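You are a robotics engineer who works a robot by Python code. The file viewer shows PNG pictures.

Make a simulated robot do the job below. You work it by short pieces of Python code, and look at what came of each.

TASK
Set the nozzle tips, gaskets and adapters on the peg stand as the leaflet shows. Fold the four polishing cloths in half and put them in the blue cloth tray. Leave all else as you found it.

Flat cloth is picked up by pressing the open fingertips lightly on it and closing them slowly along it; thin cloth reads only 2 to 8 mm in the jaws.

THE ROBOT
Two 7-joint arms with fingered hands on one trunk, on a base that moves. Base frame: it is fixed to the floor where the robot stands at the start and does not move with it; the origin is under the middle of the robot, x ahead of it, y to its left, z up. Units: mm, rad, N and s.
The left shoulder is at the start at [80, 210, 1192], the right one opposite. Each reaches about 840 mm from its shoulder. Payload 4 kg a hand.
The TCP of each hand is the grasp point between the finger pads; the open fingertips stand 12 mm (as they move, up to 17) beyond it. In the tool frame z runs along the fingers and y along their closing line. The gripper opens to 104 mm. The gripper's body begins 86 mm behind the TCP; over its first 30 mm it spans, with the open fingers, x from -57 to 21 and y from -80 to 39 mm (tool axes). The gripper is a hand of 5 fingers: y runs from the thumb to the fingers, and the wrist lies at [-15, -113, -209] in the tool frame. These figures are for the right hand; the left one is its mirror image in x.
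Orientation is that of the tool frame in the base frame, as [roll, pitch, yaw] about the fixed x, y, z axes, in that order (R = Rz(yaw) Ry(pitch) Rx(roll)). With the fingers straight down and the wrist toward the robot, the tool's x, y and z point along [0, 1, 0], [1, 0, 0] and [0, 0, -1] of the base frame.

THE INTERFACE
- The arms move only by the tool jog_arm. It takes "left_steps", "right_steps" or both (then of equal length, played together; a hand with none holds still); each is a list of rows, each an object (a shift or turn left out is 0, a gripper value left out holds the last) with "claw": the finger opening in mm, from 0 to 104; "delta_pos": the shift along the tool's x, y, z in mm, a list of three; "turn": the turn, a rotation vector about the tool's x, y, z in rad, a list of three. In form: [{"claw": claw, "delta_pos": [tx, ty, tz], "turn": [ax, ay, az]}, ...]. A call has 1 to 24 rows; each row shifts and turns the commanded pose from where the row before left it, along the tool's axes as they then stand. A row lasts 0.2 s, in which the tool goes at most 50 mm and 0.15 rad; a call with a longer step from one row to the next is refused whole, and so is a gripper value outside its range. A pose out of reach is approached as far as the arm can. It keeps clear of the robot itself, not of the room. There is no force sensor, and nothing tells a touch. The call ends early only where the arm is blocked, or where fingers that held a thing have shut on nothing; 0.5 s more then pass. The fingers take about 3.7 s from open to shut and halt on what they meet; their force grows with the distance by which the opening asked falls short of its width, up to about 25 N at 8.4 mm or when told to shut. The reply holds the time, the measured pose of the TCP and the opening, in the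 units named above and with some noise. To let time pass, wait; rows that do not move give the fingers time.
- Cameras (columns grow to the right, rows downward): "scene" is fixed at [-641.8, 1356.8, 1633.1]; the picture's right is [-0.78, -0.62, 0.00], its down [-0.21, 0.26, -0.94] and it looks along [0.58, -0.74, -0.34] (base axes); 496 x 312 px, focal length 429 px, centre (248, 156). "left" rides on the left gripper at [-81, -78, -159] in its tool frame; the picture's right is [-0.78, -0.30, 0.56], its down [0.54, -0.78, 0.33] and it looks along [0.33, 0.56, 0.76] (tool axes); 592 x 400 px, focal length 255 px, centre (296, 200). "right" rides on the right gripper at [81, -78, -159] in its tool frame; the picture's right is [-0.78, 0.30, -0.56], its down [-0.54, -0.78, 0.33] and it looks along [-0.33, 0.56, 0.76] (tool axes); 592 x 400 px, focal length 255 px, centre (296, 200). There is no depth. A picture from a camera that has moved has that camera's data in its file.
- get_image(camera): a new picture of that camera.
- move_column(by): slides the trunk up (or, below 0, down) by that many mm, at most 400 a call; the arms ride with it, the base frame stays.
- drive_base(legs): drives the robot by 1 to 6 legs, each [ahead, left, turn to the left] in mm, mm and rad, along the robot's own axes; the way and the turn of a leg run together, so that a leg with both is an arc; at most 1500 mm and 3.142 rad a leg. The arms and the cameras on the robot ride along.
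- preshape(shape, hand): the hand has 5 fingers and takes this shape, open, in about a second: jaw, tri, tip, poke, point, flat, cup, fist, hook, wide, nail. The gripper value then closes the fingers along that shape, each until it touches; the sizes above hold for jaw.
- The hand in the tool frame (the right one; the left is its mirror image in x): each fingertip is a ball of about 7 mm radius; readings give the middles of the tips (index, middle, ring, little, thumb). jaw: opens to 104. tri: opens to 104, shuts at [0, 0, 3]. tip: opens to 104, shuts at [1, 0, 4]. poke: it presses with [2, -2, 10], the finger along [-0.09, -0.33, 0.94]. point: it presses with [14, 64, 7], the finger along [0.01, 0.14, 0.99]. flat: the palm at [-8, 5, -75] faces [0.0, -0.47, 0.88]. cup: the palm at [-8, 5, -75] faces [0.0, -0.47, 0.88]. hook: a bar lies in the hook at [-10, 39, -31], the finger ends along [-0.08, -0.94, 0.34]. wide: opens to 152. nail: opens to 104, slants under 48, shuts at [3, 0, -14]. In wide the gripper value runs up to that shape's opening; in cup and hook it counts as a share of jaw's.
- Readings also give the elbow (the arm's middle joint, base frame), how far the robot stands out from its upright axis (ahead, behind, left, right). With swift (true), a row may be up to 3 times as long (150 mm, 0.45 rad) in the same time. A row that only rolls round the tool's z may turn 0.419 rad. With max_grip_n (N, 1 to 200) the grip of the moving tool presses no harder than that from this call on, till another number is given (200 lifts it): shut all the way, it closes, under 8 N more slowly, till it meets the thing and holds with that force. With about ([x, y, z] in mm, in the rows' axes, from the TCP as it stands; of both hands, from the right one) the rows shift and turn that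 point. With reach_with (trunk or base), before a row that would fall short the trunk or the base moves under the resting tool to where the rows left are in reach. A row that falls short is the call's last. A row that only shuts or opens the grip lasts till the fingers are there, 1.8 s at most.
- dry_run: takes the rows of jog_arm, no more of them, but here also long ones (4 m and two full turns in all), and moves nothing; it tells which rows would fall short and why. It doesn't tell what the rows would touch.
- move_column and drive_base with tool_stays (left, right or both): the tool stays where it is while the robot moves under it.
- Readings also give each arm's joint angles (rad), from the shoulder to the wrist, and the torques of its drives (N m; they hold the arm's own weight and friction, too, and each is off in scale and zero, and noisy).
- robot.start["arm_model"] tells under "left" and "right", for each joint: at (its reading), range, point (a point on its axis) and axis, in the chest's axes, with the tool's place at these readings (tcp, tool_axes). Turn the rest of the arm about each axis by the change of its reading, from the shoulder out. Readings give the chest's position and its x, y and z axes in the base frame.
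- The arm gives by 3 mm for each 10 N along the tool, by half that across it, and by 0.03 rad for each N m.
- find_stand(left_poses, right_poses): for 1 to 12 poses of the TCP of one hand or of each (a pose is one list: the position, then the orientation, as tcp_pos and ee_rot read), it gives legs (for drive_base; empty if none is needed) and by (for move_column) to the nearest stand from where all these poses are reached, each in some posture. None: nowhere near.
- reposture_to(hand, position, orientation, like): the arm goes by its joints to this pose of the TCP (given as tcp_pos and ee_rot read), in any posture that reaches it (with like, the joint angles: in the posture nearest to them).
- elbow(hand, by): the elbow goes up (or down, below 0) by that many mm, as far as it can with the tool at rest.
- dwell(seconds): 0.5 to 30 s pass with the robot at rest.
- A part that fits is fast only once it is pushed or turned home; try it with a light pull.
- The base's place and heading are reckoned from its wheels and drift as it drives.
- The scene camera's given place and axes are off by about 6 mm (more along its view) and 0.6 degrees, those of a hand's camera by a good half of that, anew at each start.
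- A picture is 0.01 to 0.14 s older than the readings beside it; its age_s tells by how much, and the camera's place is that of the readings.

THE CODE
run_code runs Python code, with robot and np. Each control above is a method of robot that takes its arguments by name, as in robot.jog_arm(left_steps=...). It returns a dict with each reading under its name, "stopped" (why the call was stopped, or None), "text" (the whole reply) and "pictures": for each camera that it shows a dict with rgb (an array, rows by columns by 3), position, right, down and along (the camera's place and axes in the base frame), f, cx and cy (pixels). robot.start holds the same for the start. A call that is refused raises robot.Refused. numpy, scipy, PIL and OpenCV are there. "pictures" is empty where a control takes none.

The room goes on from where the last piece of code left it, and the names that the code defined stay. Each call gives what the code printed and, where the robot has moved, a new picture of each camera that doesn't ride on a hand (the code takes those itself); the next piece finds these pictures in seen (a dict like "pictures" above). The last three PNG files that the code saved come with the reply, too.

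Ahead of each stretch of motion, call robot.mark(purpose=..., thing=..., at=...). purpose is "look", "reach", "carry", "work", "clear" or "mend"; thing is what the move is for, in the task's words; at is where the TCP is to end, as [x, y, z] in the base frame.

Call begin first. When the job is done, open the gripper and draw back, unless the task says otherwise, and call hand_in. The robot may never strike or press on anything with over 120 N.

Request:
begin()

```text
The code runs in /workdir/runs/start0.
time_s: 0.0
left_tcp_pos: [476.1, 476.1, 968.3]
left_ee_rot: [-3.14, 0.002, 1.571]
left_grip_width: 103.5
left_shape: jaw
left_fingertips: [[-6.0, 58.0, 2.8], [10.9, 59.4, 3.8], [27.7, 59.6, -0.2], [43.2, 56.8, -18.7], [0.0, -59.2, 2.7]]
left_joint angles: [1.218, 0.859, -0.637, 1.566, 0.826, -1.607, -0.295]
left_joint torques: [0.89, 11.42, 3.7, 4.22, 0.22, 0.93, -0.02]
left_elbow: [144.0, 418.0, 984.0]
right_tcp_pos: [406.8, -248.4, 968.5]
right_ee_rot: [-3.14, 0.002, 1.573]
right_grip_width: 103.8
right_shape: jaw
right_fingertips: [[6.0, 58.0, 3.6], [-11.1, 58.4, 4.5], [-28.1, 59.0, 0.1], [-42.8, 57.8, -19.6], [0.1, -59.2, 1.4]]
right_joint angles: [1.267, 0.819, -1.218, 2.264, 0.689, -1.712, 0.511]
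right_joint torques: [-0.08, 4.75, 3.49, 1.39, -0.66, 0.43, 0.09]
right_elbow: [126.0, -420.0, 982.0]
trunk travel left (down, up): [-567.0, 273.0]
robot x, y, heading: [2.1, 0.3, 0.003]
stands out: [550.0, 270.0, 540.0, 500.0]
chest position: [2.3, 0.5, 1191.9]
chest axes: [[1.0, 0.0, -0.0019], [0.0, 1.0, -0.0004], [0.0019, 0.0004, 1.0]]
at 0 s; pictures: scene
```

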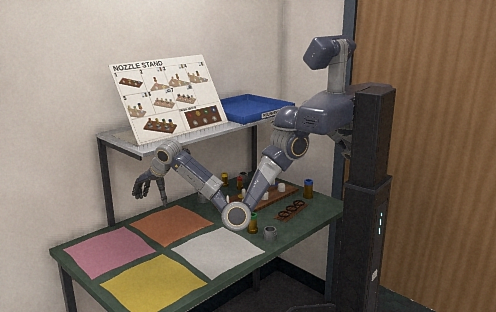

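```python
from PIL import Image
import pickle
def save(p,name,s=2):
    im=Image.fromarray(p['rgb']); im=im.resize((im.width*s,im.height*s),Image.LANCZOS); im.save(name)
P={}
for c in ['scene','left','right']:
    r=robot.get_image(camera=c)
    print(r.keys() if c=='scene' else '')
    P[c]=r['pictures'][c]
    save(P[c],f'{c}0.png',3 if c=='scene' else 2)
    print({k:v for k,v in P[c].items() if k!='rgb'})
print(robot.start.keys())
print(robot.start['arm_model'])
```

```text
dict_keys(['stopped', 'text', 'taken', 'pictures'])
{'position': array([-641.8, 1356.8, 1633.1]), 'right': array([-0.7848, -0.6197,  0.    ]), 'down': array([-0.2082,  0.2637, -0.9419]), 'along': array([ 0.5837, -0.7392, -0.336 ]), 'f': 428.6, 'cx': 248.0, 'cy': 156.0, 'age_s': 0.044}

{'position': array([ 398.2,  395.2, 1127.1]), 'right': array([-0.2964, -0.7767, -0.5557]), 'down': array([-0.7777,  0.534 , -0.3315]), 'along': array([ 0.5542,  0.3339, -0.7624]), 'f': 254.9, 'cx': 296.0, 'cy': 200.0, 'age_s': 0.026}

{'position': array([ 327.9, -166.9, 1126.9]), 'right': array([ 0.2999, -0.7739,  0.5578]), 'down': array([-0.7756, -0.5381, -0.3297]), 'along': array([ 0.5554, -0.3338, -0.7617]), 'f': 254.9, 'cx': 296.0, 'cy': 200.0, 'age_s': 0.019}
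dict_keys(['stopped', 'text', 'time_s', 'left_tcp_pos', 'left_ee_rot', 'left_grip_width', 'left_shape', 'left_fingertips', 'left_joint angles', 'left_joint torques', 'left_elbow', 'right_tcp_pos', 'right_ee_rot', 'right_grip_width', 'right_shape', 'right_fingertips', 'right_joint angles', 'right_joint torques', 'right_elbow', 'trunk travel left (down, up)', 'robot x, y, heading', 'stands out', 'chest position', 'chest axes', 'pictures', 'arm_model'])
{'left': {'at': [1.21876, 0.85957, -0.63722, 1.56504, 0.82484, -1.6078, -0.29566], 'range': [[-1.8675, 1.8675], [-1.15192, 2.16421], [-2.56563, 2.56563], [0.03491, 2.56563], [-2.86234, 2.86234], [-2.00713, 2.00713], [-3.00197, 3.00197]], 'point': [[77.6, 209.5, 70.3], [77.7, 209.5, 0.3], [101.3, 273.5, -58.3], [141.7, 417.2, -207.5], [207.5, 431.0, -136.1], [358.4, 490.4, -12.4], [400.7, 490.4, -68.2]], 'axis': [[-0.0019, -0.0004, 1.0], [0.9387, -0.3447, 0.0017], [-0.2624, -0.7114, 0.652], [0.6215, -0.6414, -0.4498], [-0.7397, -0.2913, -0.6066], [0.2322, -0.9566, 0.1762], [-0.6039, 0.0003, 0.7971]], 'slides': [False, False, False, False, False, False, False], 'tcp': [472.4, 475.3, -221.3], 'tool_axes': [[0.0001, 1.0, -0.0003], [1.0, -0.0001, 0.0026], [0.0026, -0.0003, -1.0]]}, 'right': {'at': [1.26659, 0.81821, -1.21754, 2.26422, 0.68941, -1.71217, 0.51191], 'range': [[-1.8675, 1.8675], [-1.15192, 2.16421], [-2.56563, 2.56563], [0.03491, 2.56563], [-2.86234, 2.86234], [-2.00713, 2.00713], [-3.00197, 3.00197]], 'point': [[77.6, -210.5, 70.2], [77.7, -210.5, 0.2], [97.5, -273.1, -61.3], [124.4, -420.4, -210.0], [166.5, -363.6, -142.0], [289.2, -264.2, -13.0], [331.5, -264.2, -68.8]], 'axis': [[0.0019, 0.0004, -1.0], [-0.9541, -0.2996, -0.002], [0.22, -0.6961, -0.6834], [-0.1393, -0.7158, 0.6843], [0.6019, 0.4875, 0.6325], [0.3927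, -0.8703, 0.2971], [0.6036, 0.0002, -0.7973]], 'slides': [False, False, False, False, False, False, False], 'tcp': [403.1, -249.2, -222.0], 'tool_axes': [[-0.0025, 1.0, -0.0016], [1.0, 0.0025, 0.0022], [0.0022, -0.0016, -1.0]]}}
at 0 s; pictures: scene0.png, left0.png, right0.png
```

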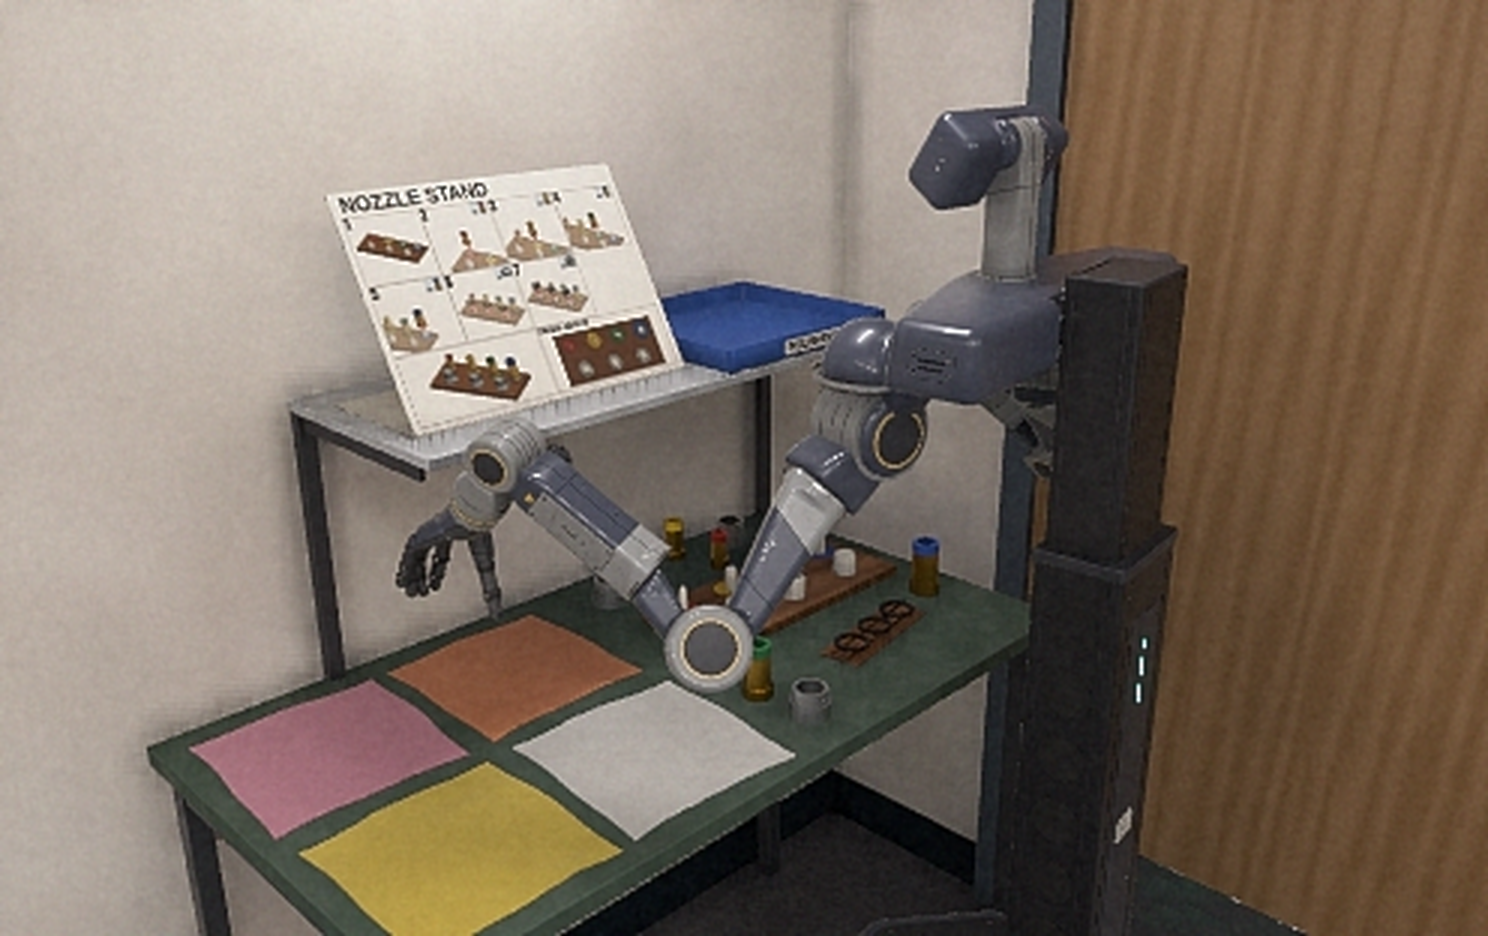

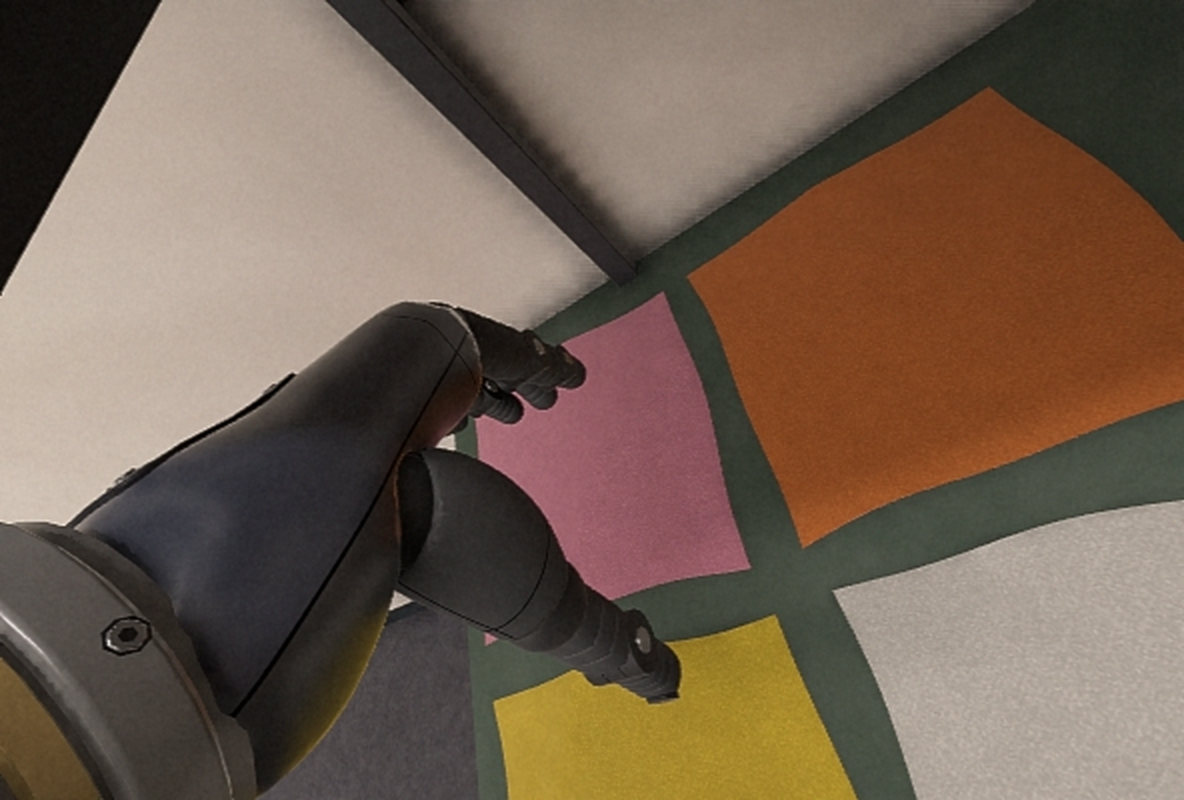

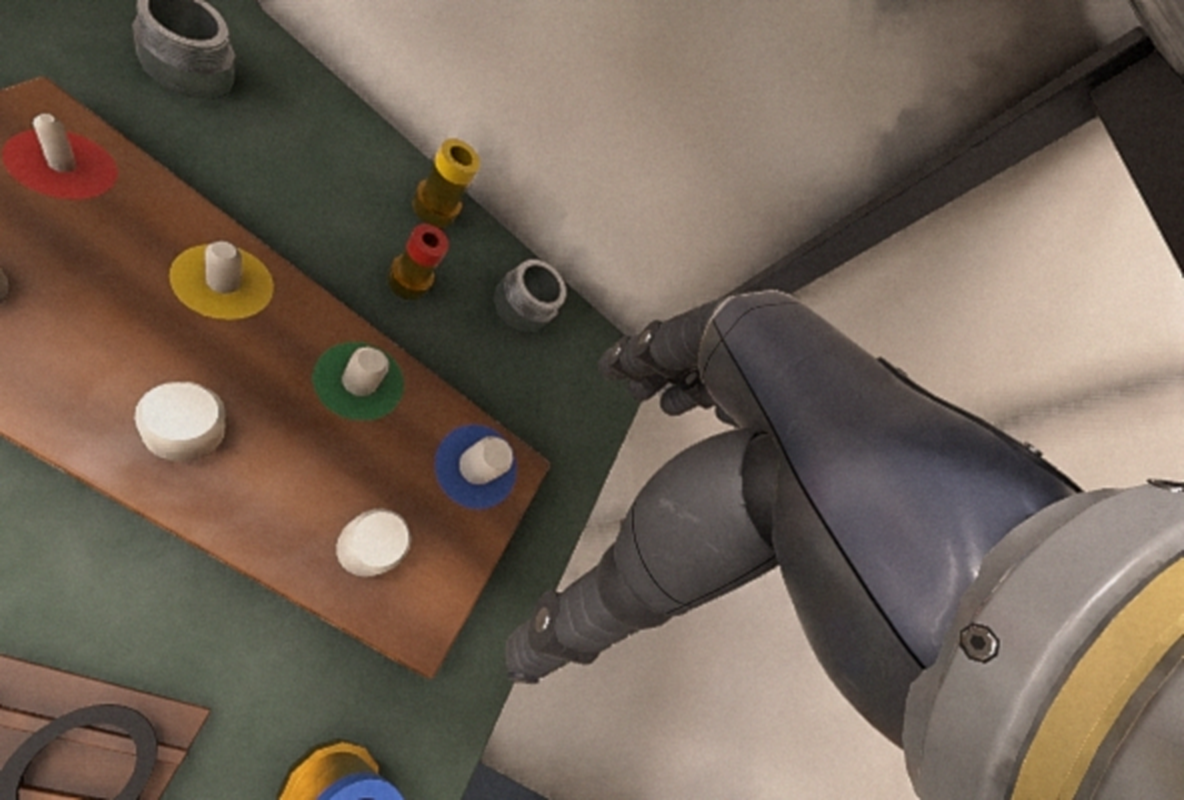

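```python
import cv2
def avg(c,n=8):
    ps=[robot.get_image(camera=c)['pictures'][c] for i in range(n)]
    p=dict(ps[-1]); p['rgb']=np.mean([q['rgb'].astype(float) for q in ps],0).round().astype(np.uint8)
    for k in ['position','right','down','along']: p[k]=np.mean([q[k] for q in ps],0)
    return p
def crop(p,box,name,s=6,grid=0):
    im=Image.fromarray(p['rgb']).crop(box); im=im.resize((im.width*s,im.height*s),Image.BICUBIC)
    if grid:
        from PIL import ImageDraw
        d=ImageDraw.Draw(im)
        for u in range((box[0]+grid-1)//grid*grid,box[2],grid):
            x=(u-box[0]+.5)*s; d.line([x,0,x,8],fill=(255,255,0)); d.text((x+2,8),str(u),fill=(255,255,0))
        for v in range((box[1]+grid-1)//grid*grid,box[3],grid):
            y=(v-box[1]+.5)*s; d.line([0,y,8,y],fill=(255,255,0)); d.text((9,y),str(v),fill=(255,255,0))
    im.save(name)
S0=avg('scene',16); L0=avg('left',4); R0=avg('right',4)
crop(S0,(100,48,236,152),'a.png',10)
crop(S0,(180,155,350,255),'b.png',8,10)
```

```text
at 0 s; pictures: a.png, b.png
```

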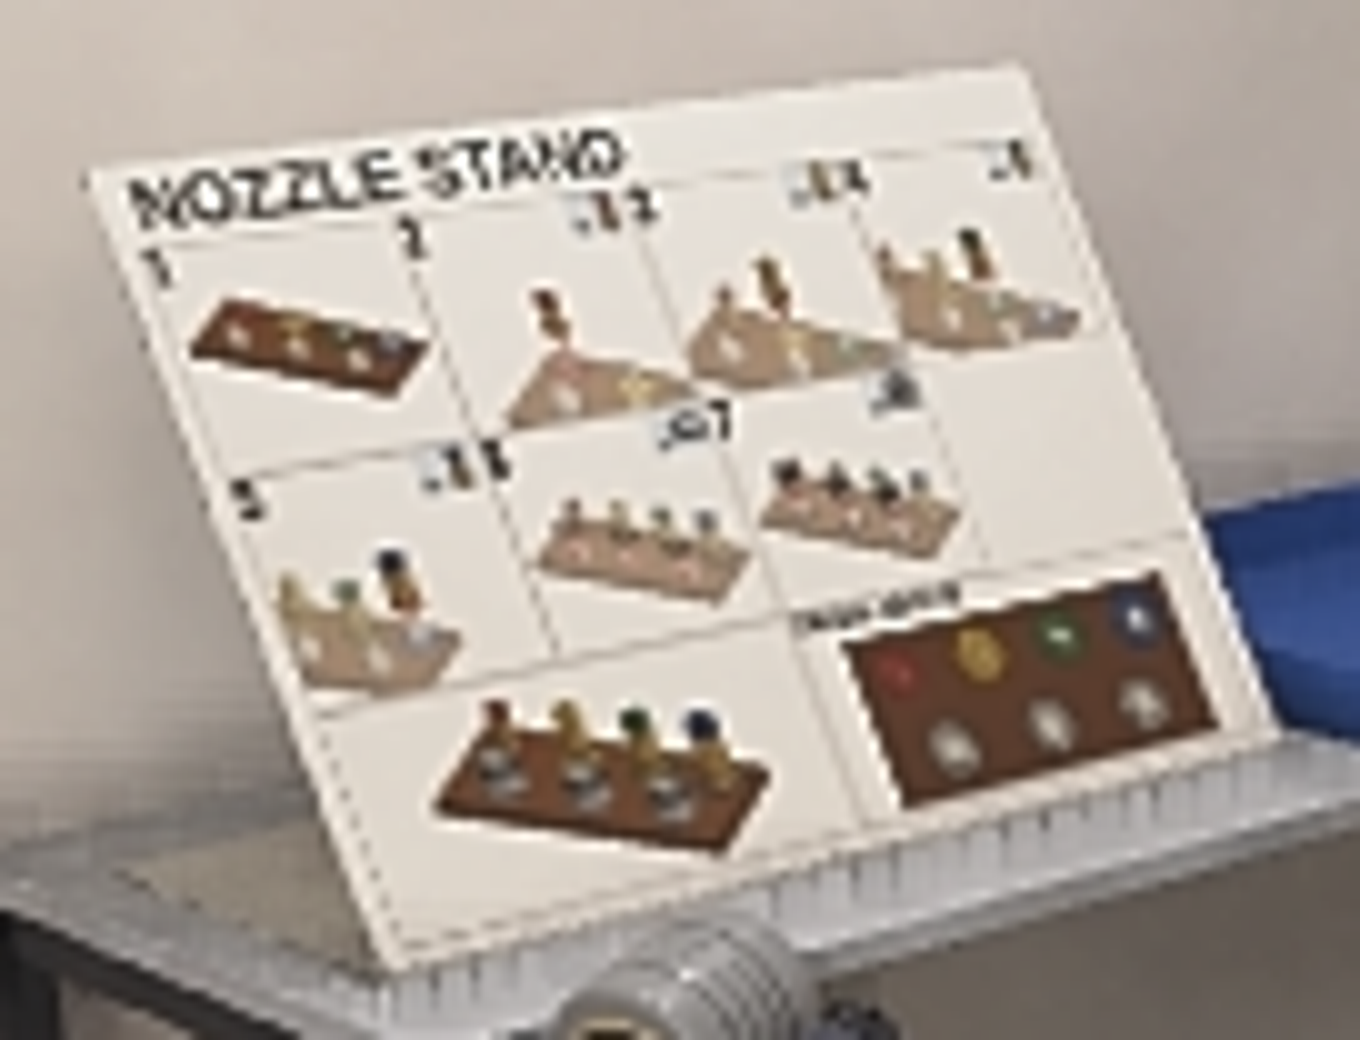

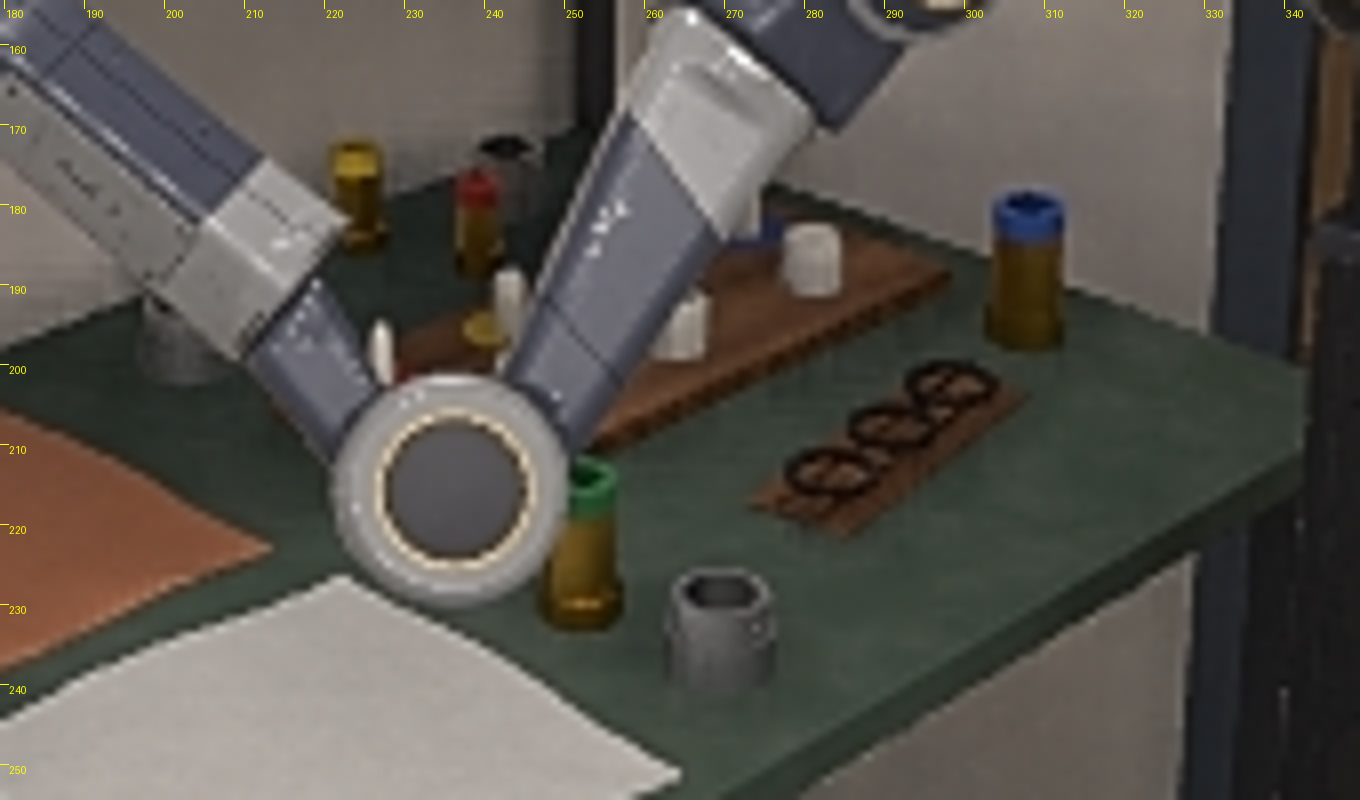

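```python
def ray(p,uv):
    d=p['along']+p['right']*(uv[0]-p['cx'])/p['f']+p['down']*(uv[1]-p['cy'])/p['f']
    return np.array(p['position'],float),d/np.linalg.norm(d)
def onz(p,uv,z):
    o,d=ray(p,uv); return o+d*(z-o[2])/d[2]
def proj(p,X):
    v=np.asarray(X,float)-p['position']; z=v@p['along']
    return np.stack([p['cx']+p['f']*(v@p['right'])/z,p['cy']+p['f']*(v@p['down'])/z],-1)
def tri(*obs):
    A=np.zeros((3,3));b=np.zeros(3)
    for p,uv in obs:
        o,d=ray(p,uv);M=np.eye(3)-np.outer(d,d);A+=M;b+=M@o
    X=np.linalg.solve(A,b)
    return X.round(1),[np.round(proj(p,X)-uv,1).tolist() for p,uv in obs]
np.set_printoptions(suppress=True,precision=2,linewidth=150)
s3=lambda u,v:np.array([u/3-.5,v/3-.5]); h2=lambda u,v:np.array([u/2-.5,v/2-.5])
for n,a,b in [('oFR',(530,613),(989,87)),('oFL',(388,675),(688,277)),('oNL',(497,741),(804,548)),('pFR',(374,679),(665,292)),('pNR',(469,755),(750,568)),('pNL',(277,838),(486,645)),('yFR',(488,761),(776,614)),('yFL',(298,854),(494,701)),('wFL',(513,749),(834,590))]:
    print(n,tri((S0,s3(*a)),(L0,h2(*b))))
b8=lambda u,v:np.array([180+u/8-.5,155+v/8-.5])
for n,a,b in [('ytop',(356,148),(458,155)),('rtop',(478,175),(430,239)),('adtop',(507,146),(541,282)),('fatR',(812,230),(373,541)),('boardNR',(950,270),(432,676)),('redpeg',(381,322),(44,121)),('ypeg',(510,269),(222,250)),('rack',(1029,394),(209,711))]:
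    print(n,tri((S0,b8(*a)),(R0,h2(*b))))
```

```text
oFR (array([677.5, 194.1, 788.6]), [[1.3, 0.1], [-5.2, 0.4]])
oFL (array([718.5, 424.3, 767.5]), [[0.9, 0.6], [-2.1, -1.2]])
oNL (array([466.9, 450.5, 773.9]), [[0.5, 0.1], [-1.5, -0.6]])
pFR (array([716.8, 448.1, 771.9]), [[0.9, 0.7], [-2.1, -1.3]])
pNR (array([471.9, 489.7, 770.6]), [[0.9, 0.2], [-2.4, -1.1]])
pNL (array([509.1, 732.6, 769.2]), [[0.7, 0.5], [-1.3, -0.8]])
yFR (array([440. , 486.9, 773.5]), [[0.9, 0.2], [-2.5, -1.2]])
yFL (array([465.4, 734.7, 769.2]), [[0.8, 0.5], [-1.5, -0.9]])
wFL (array([439.1, 448.1, 772. ]), [[0.7, 0.1], [-2.4, -0.9]])
ytop (array([ 666. , -114.4,  837.2]), [[0.8, 1.1], [1.8, -4.1]])
rtop (array([ 584.1, -135. ,  834.1]), [[1.0, 1.0], [1.6, -4.8]])
adtop (array([ 631.8, -220.4,  815.3]), [[0.8, 0.8], [1.2, -3.1]])
fatR (array([ 388.6, -205.2,  830.8]), [[0.7, 0.1], [0.0, -3.3]])
boardNR (array([ 341.2, -280.2,  792.5]), [[0.2, -0.0], [-0.1, -0.7]])
redpeg (array([506.2,  43.5, 822.4]), [[1.4, 1.2], [1.5, -7.8]])
ypeg (array([494. , -54.3, 825.8]), [[1.1, 0.8], [1.2, -5.4]])
rack (array([ 268.4, -201.6,  760.1]), [[-5.6, 0.4], [-1.3, 28.5]])
at 0 s; pictures: none, as the robot has not moved
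```

```python
from PIL import ImageDraw
def ortho(p,z,xr,yr,name=None,s=1.0,grid=50):
    # image: up = +x, left=+y
    xs=np.arange(xr[1],xr[0],-1/s); ys=np.arange(yr[1],yr[0],-1/s)
    X,Y=np.meshgrid(xs,ys,indexing='ij')
    W=np.stack([X,Y,np.full_like(X,z)],-1)
    uv=proj(p,W).astype(np.float32)
    im=cv2.remap(p['rgb'],uv[...,0],uv[...,1],cv2.INTER_CUBIC)
    im[((W-p['position'])@p['along'])<=0]=0
    I=Image.fromarray(im)
    if grid:
        d=ImageDraw.Draw(I,'RGBA')
        for x in range(int(np.ceil(xr[0]/grid))*grid,int(xr[1]),grid):
            v=(xr[1]-x)*s; d.line([0,v,I.width,v],fill=(0,255,255,60)); d.text((2,v),str(x),fill=(0,255,255))
        for y in range(int(np.ceil(yr[0]/grid))*grid,int(yr[1]),grid):
            u=(yr[1]-y)*s; d.line([u,0,u,I.height],fill=(0,255,255,60)); d.text((u+2,2),str(y),fill=(0,255,255))
    if name: I.save(name)
    return I
ortho(S0,770,(50,850),(-450,850),'a.png',1.1)
print('leg',onz(L0,h2(622,284),770),onz(L0,h2(636,268),770), onz(S0,s3(335,678),770))
# shelf height: rear-left corner above leg
for z in range(1000,1160,20):
    print(z,onz(S0,s3(290,402),z),onz(S0,s3(427,463),z),'tray',onz(S0,s3(729,372),z),onz(S0,s3(880,335),z))
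crop(S0,(200,80,310,140),'b.png',12,10)
```

```text
leg [754.25 478.35 770.  ] [759.9  458.97 770.  ] [771.86 476.28 770.  ]
1000 [1286.19  178.08 1000.  ] [ 847.4  234.8 1000. ] tray [ 816.8  -440.83 1000.  ] [ 753.54 -860.25 1000.  ]
1020 [1225.29  215.32 1020.  ] [ 800.36  270.25 1020.  ] tray [ 770.72 -384.04 1020.  ] [ 709.46 -790.21 1020.  ]
1040 [1164.38  252.55 1040.  ] [ 753.31  305.69 1040.  ] tray [ 724.64 -327.25 1040.  ] [ 665.38 -720.18 1040.  ]
1060 [1103.48  289.79 1060.  ] [ 706.27  341.14 1060.  ] tray [ 678.56 -270.47 1060.  ] [ 621.3  -650.14 1060.  ]
1080 [1042.57  327.03 1080.  ] [ 659.22  376.58 1080.  ] tray [ 632.48 -213.68 1080.  ] [ 577.22 -580.1  1080.  ]
1100 [ 981.66  364.26 1100.  ] [ 612.18  412.03 1100.  ] tray [ 586.41 -156.89 1100.  ] [ 533.14 -510.06 1100.  ]
1120 [ 920.76  401.5  1120.  ] [ 565.13  447.47 1120.  ] tray [ 540.33 -100.1  1120.  ] [ 489.06 -440.02 1120.  ]
1140 [ 859.85  438.74 1140.  ] [ 518.09  482.91 1140.  ] tray [ 494.25  -43.31 1140.  ] [ 444.98 -369.99 1140.  ]
at 0 s; pictures: a.png, b.png
```

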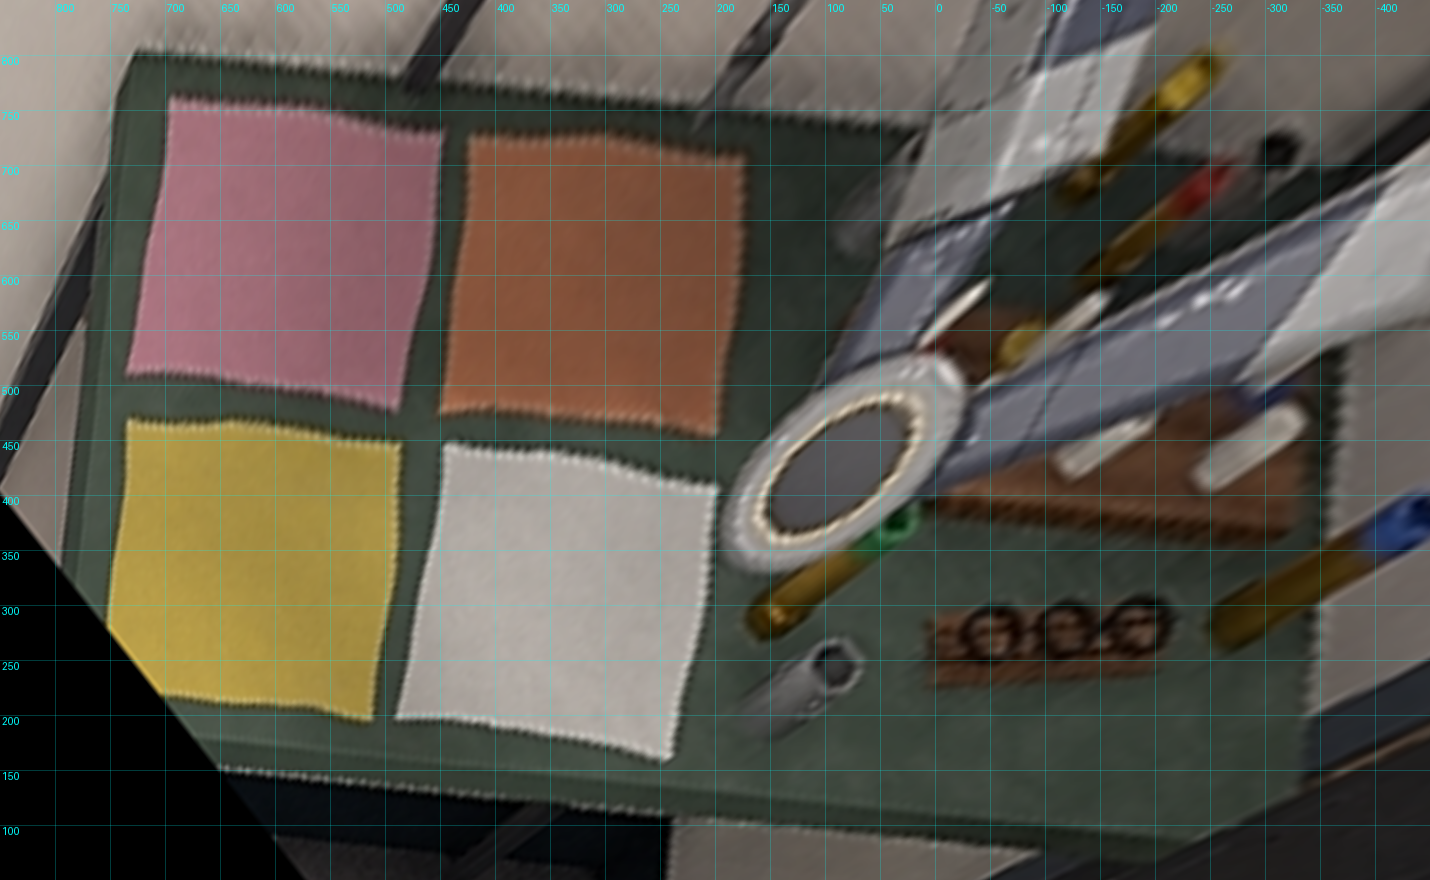

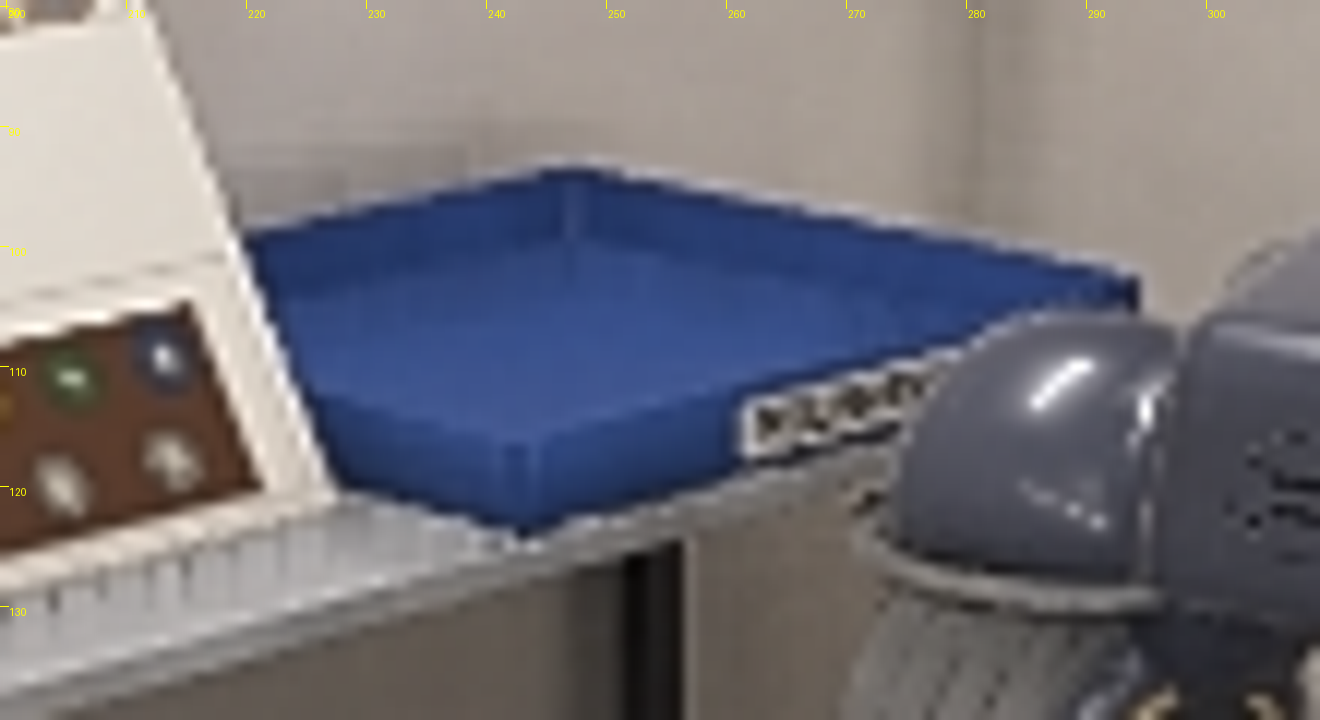

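```python
crop(R0,(0,0,160,130),'a.png',8,10)
crop(R0,(140,50,300,200),'b.png',8,10)
crop(R0,(0,170,290,400),'c.png',5,10)
```

```text
at 0 s; pictures: a.png, b.png, c.png
```

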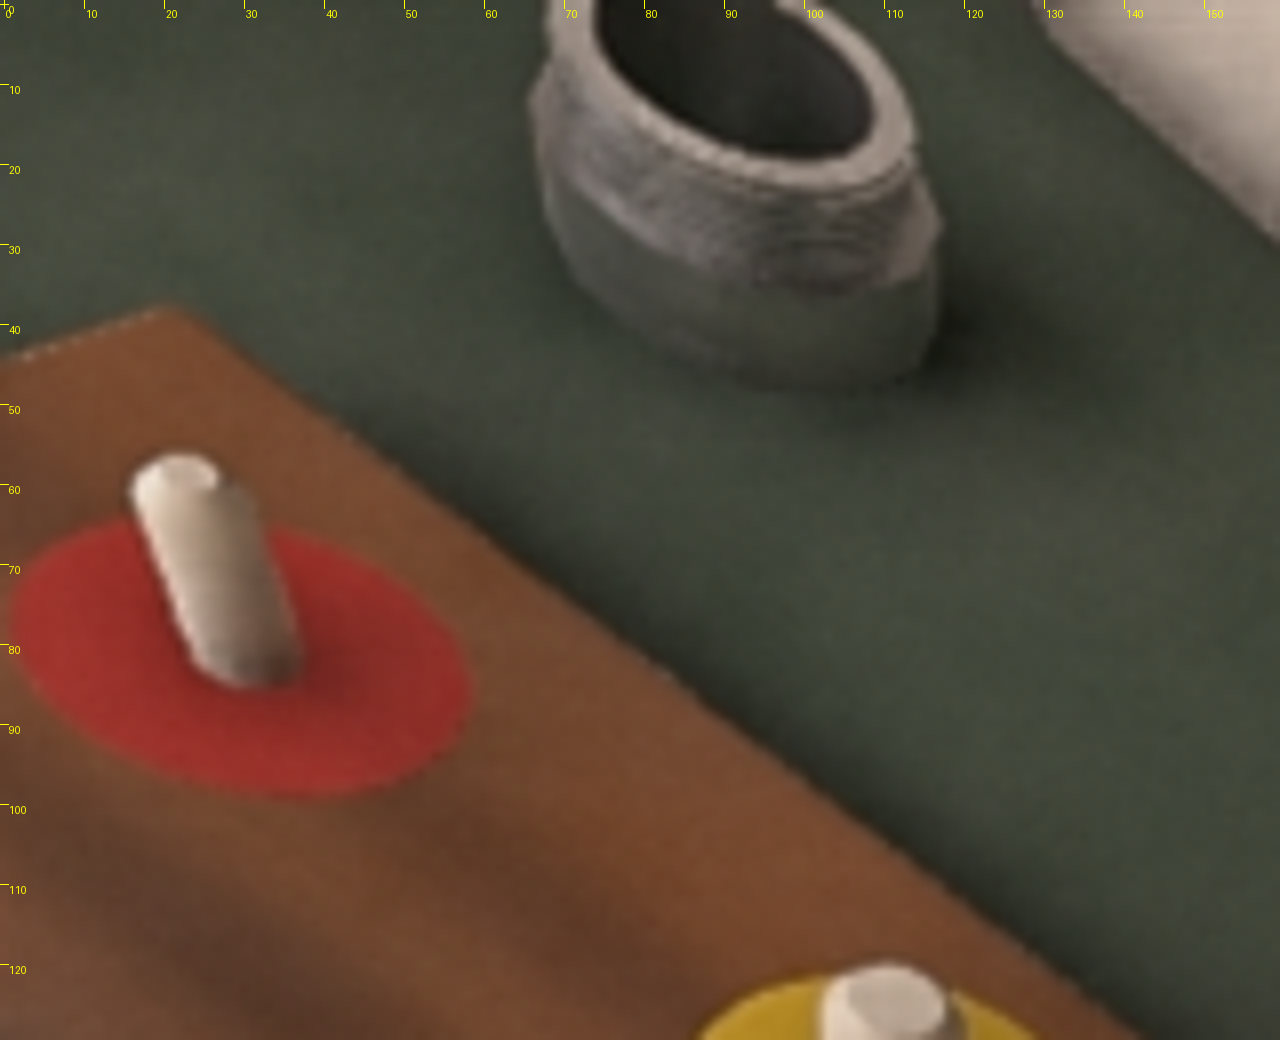

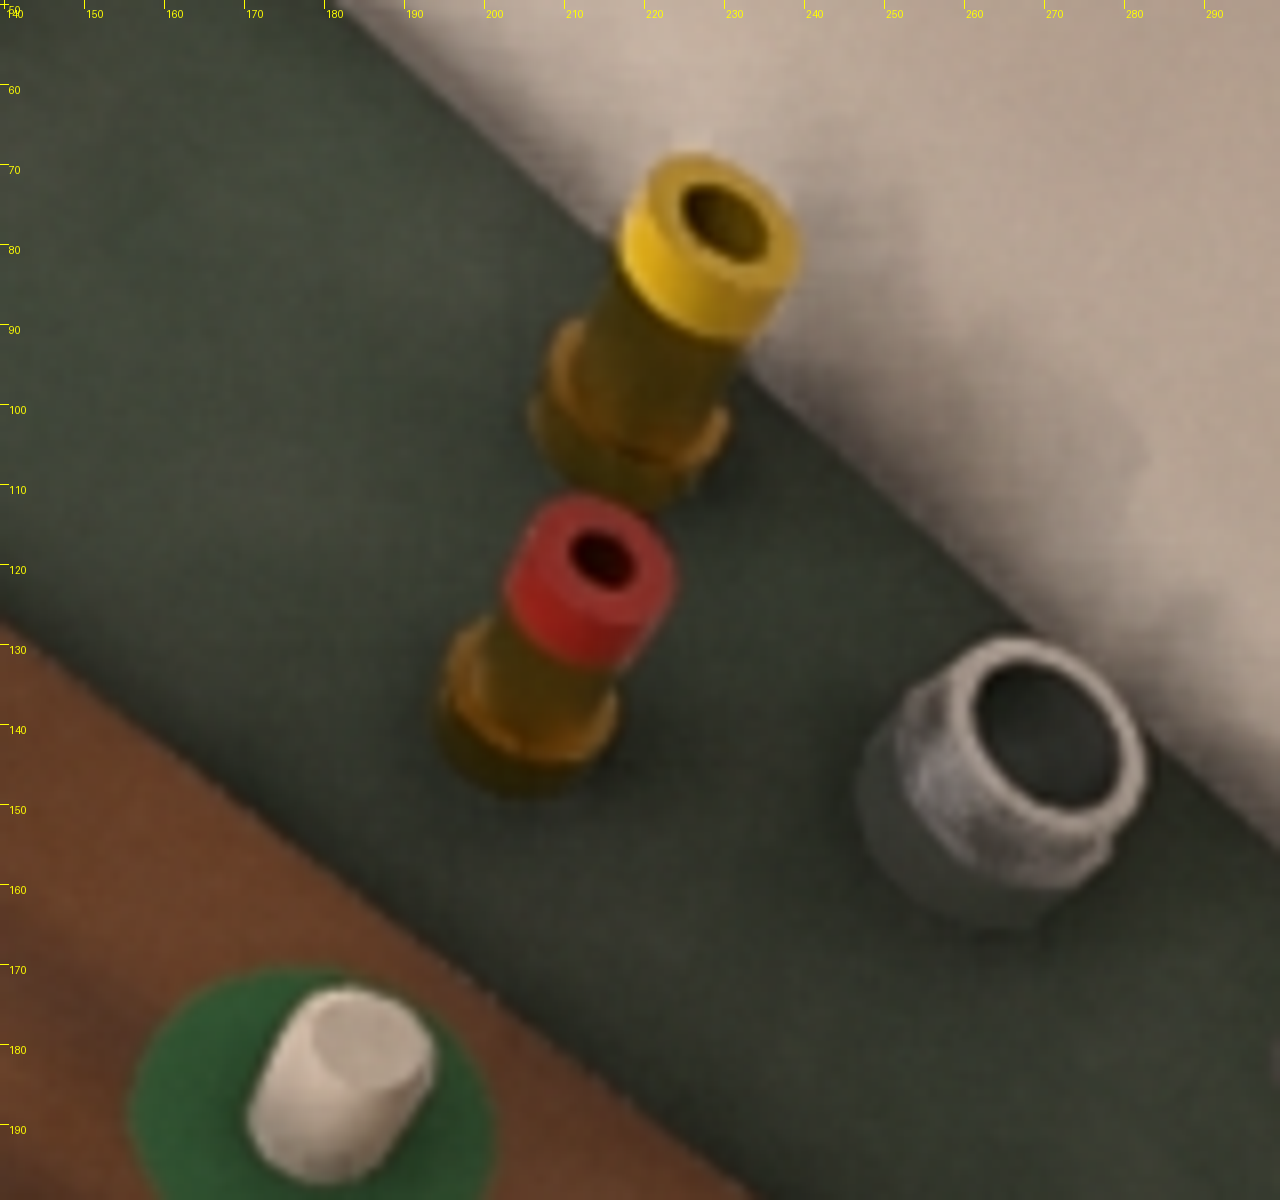

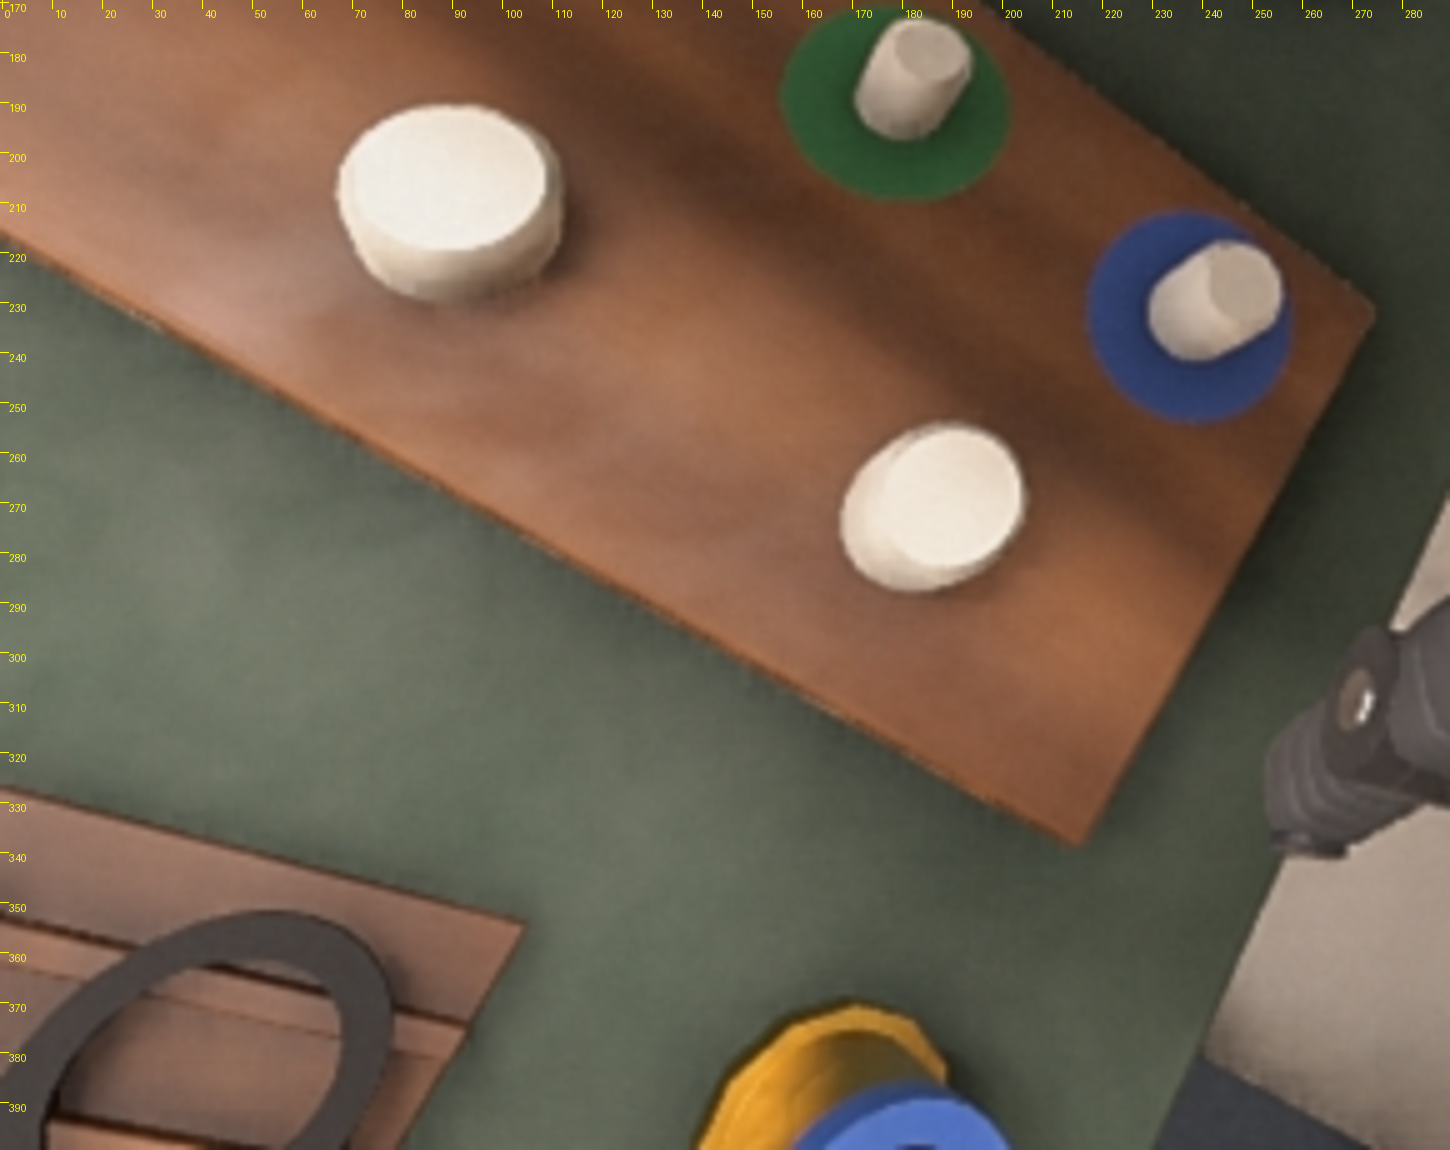

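```python
ortho(R0,783,(200,720),(-340,120),'a.png',2.2,20)
ortho(R0,822,(200,720),(-340,120),'b.png',2.2,20)
ortho(L0,770,(200,820),(100,800),'c.png',1.5,50)
```

```text
at 0 s; pictures: a.png, b.png, c.png
```

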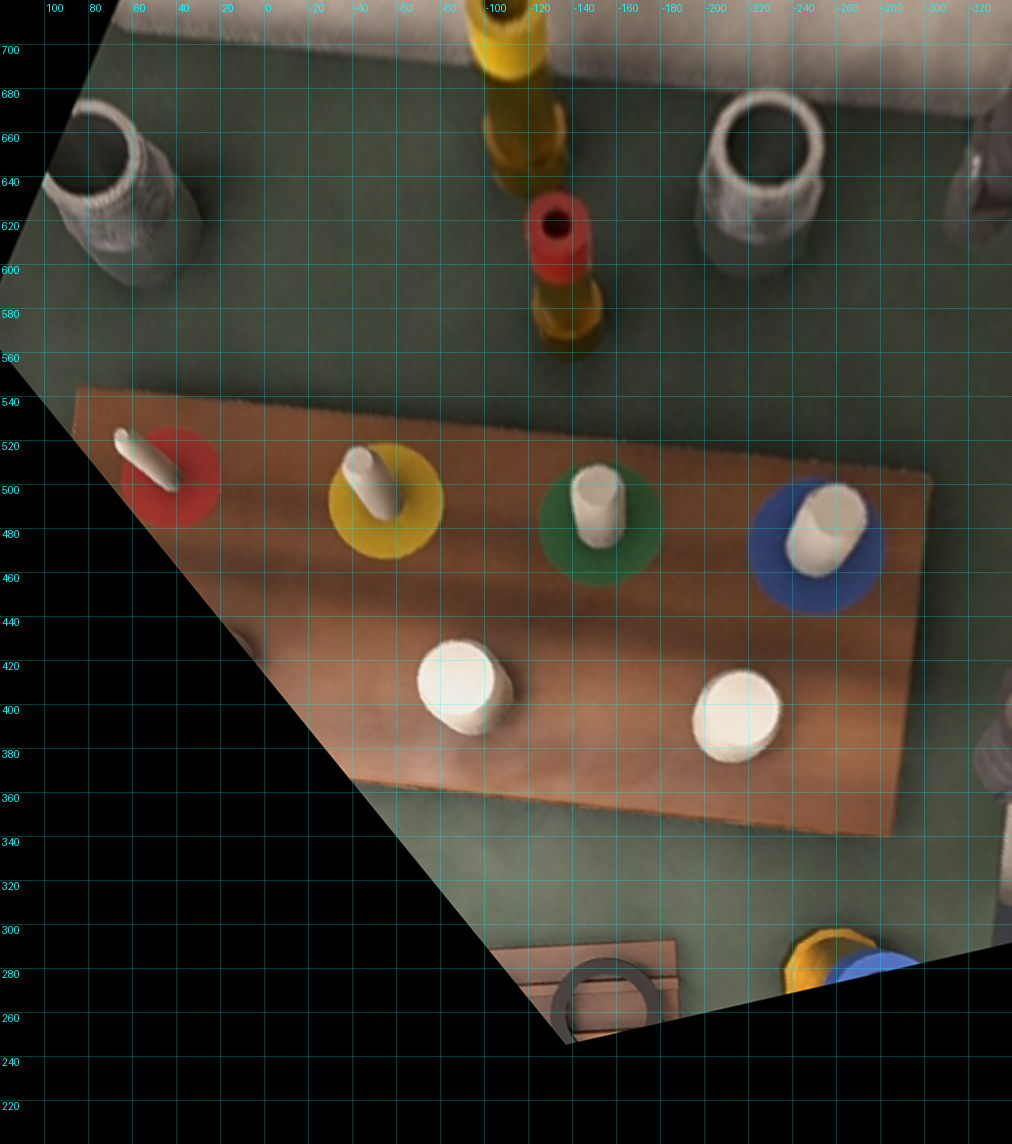

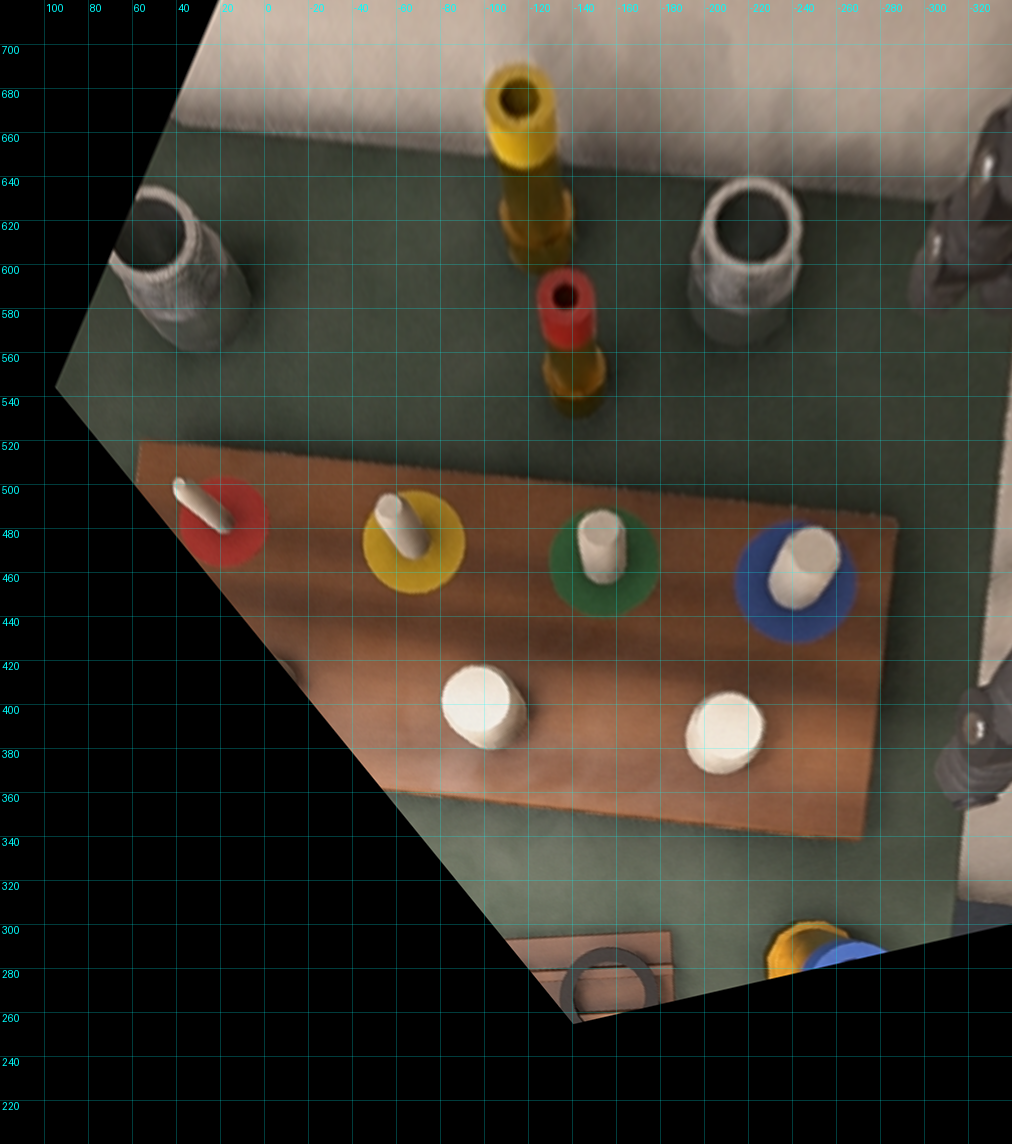

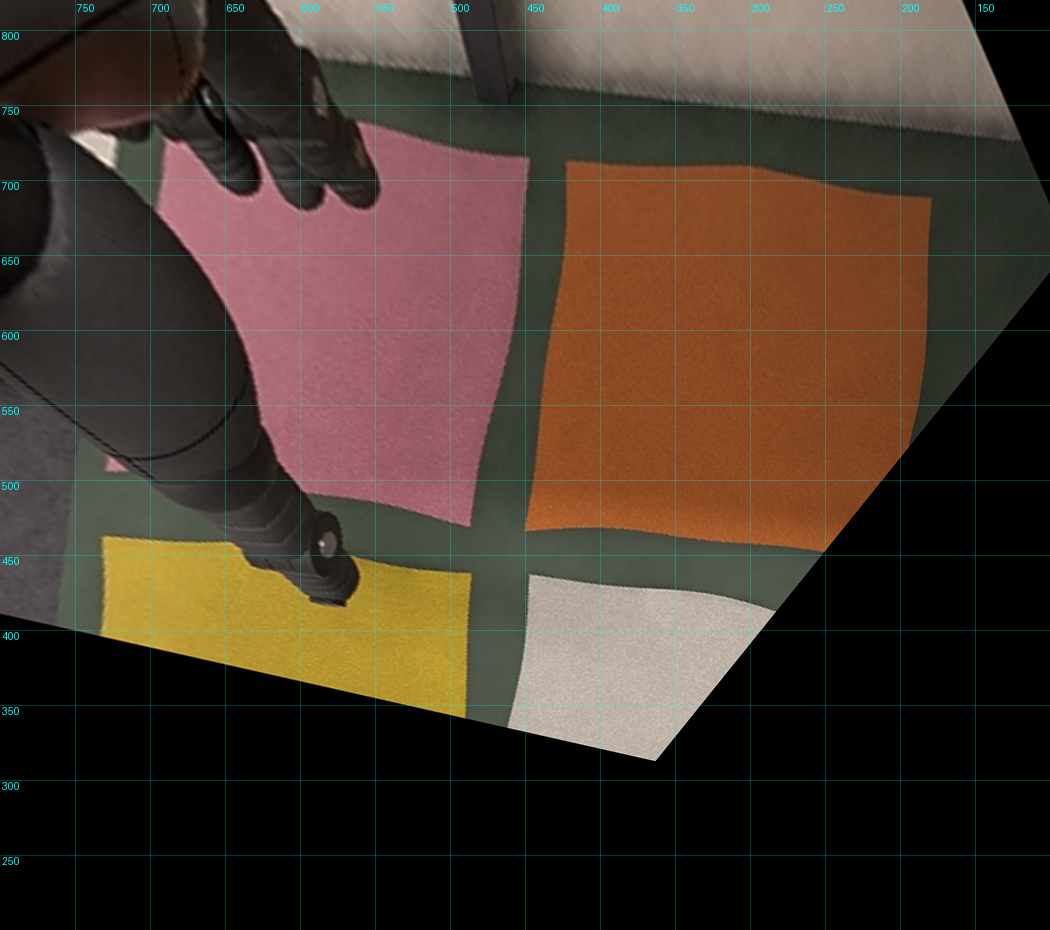

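```python
ps=[robot.get_image(camera='scene')['pictures']['scene']['rgb'].astype(np.float32) for i in range(30)]
A=np.mean(ps,0)
src=np.float32([[100+88/10-.5,48+168/10-.5],[100+1022/10-.5,48+62/10-.5],[100+1280/10-.5,48+737/10-.5],[100+385/10-.5,48+975/10-.5]])
W,H=1500,1060
M=cv2.getPerspectiveTransform(src,np.float32([[0,0],[W,0],[W,H],[0,H]]))
o=cv2.warpPerspective(A,M,(W,H),flags=cv2.INTER_LANCZOS4)
o=np.clip(o,0,255); o=255*(o/255)**0.8
Image.fromarray(o.astype(np.uint8)).save('a.png')
qs=[robot.get_image(camera='right')['pictures']['right'] for i in range(5)]
for q in qs: print(q['position'],np.round(q['along']*1000,1))
crop(R0,(380,0,592,200),'b.png',5,10)
```

```text
[ 327.9 -166.9 1126.9] [ 555.4 -333.8 -761.7]
[ 327.9 -166.9 1126.9] [ 555.4 -333.8 -761.7]
[ 327.9 -166.9 1126.9] [ 555.4 -333.8 -761.7]
[ 327.9 -166.9 1126.9] [ 555.4 -333.8 -761.7]
[ 327.9 -166.9 1126.9] [ 555.4 -333.8 -761.7]
at 0 s; pictures: a.png, b.png
```

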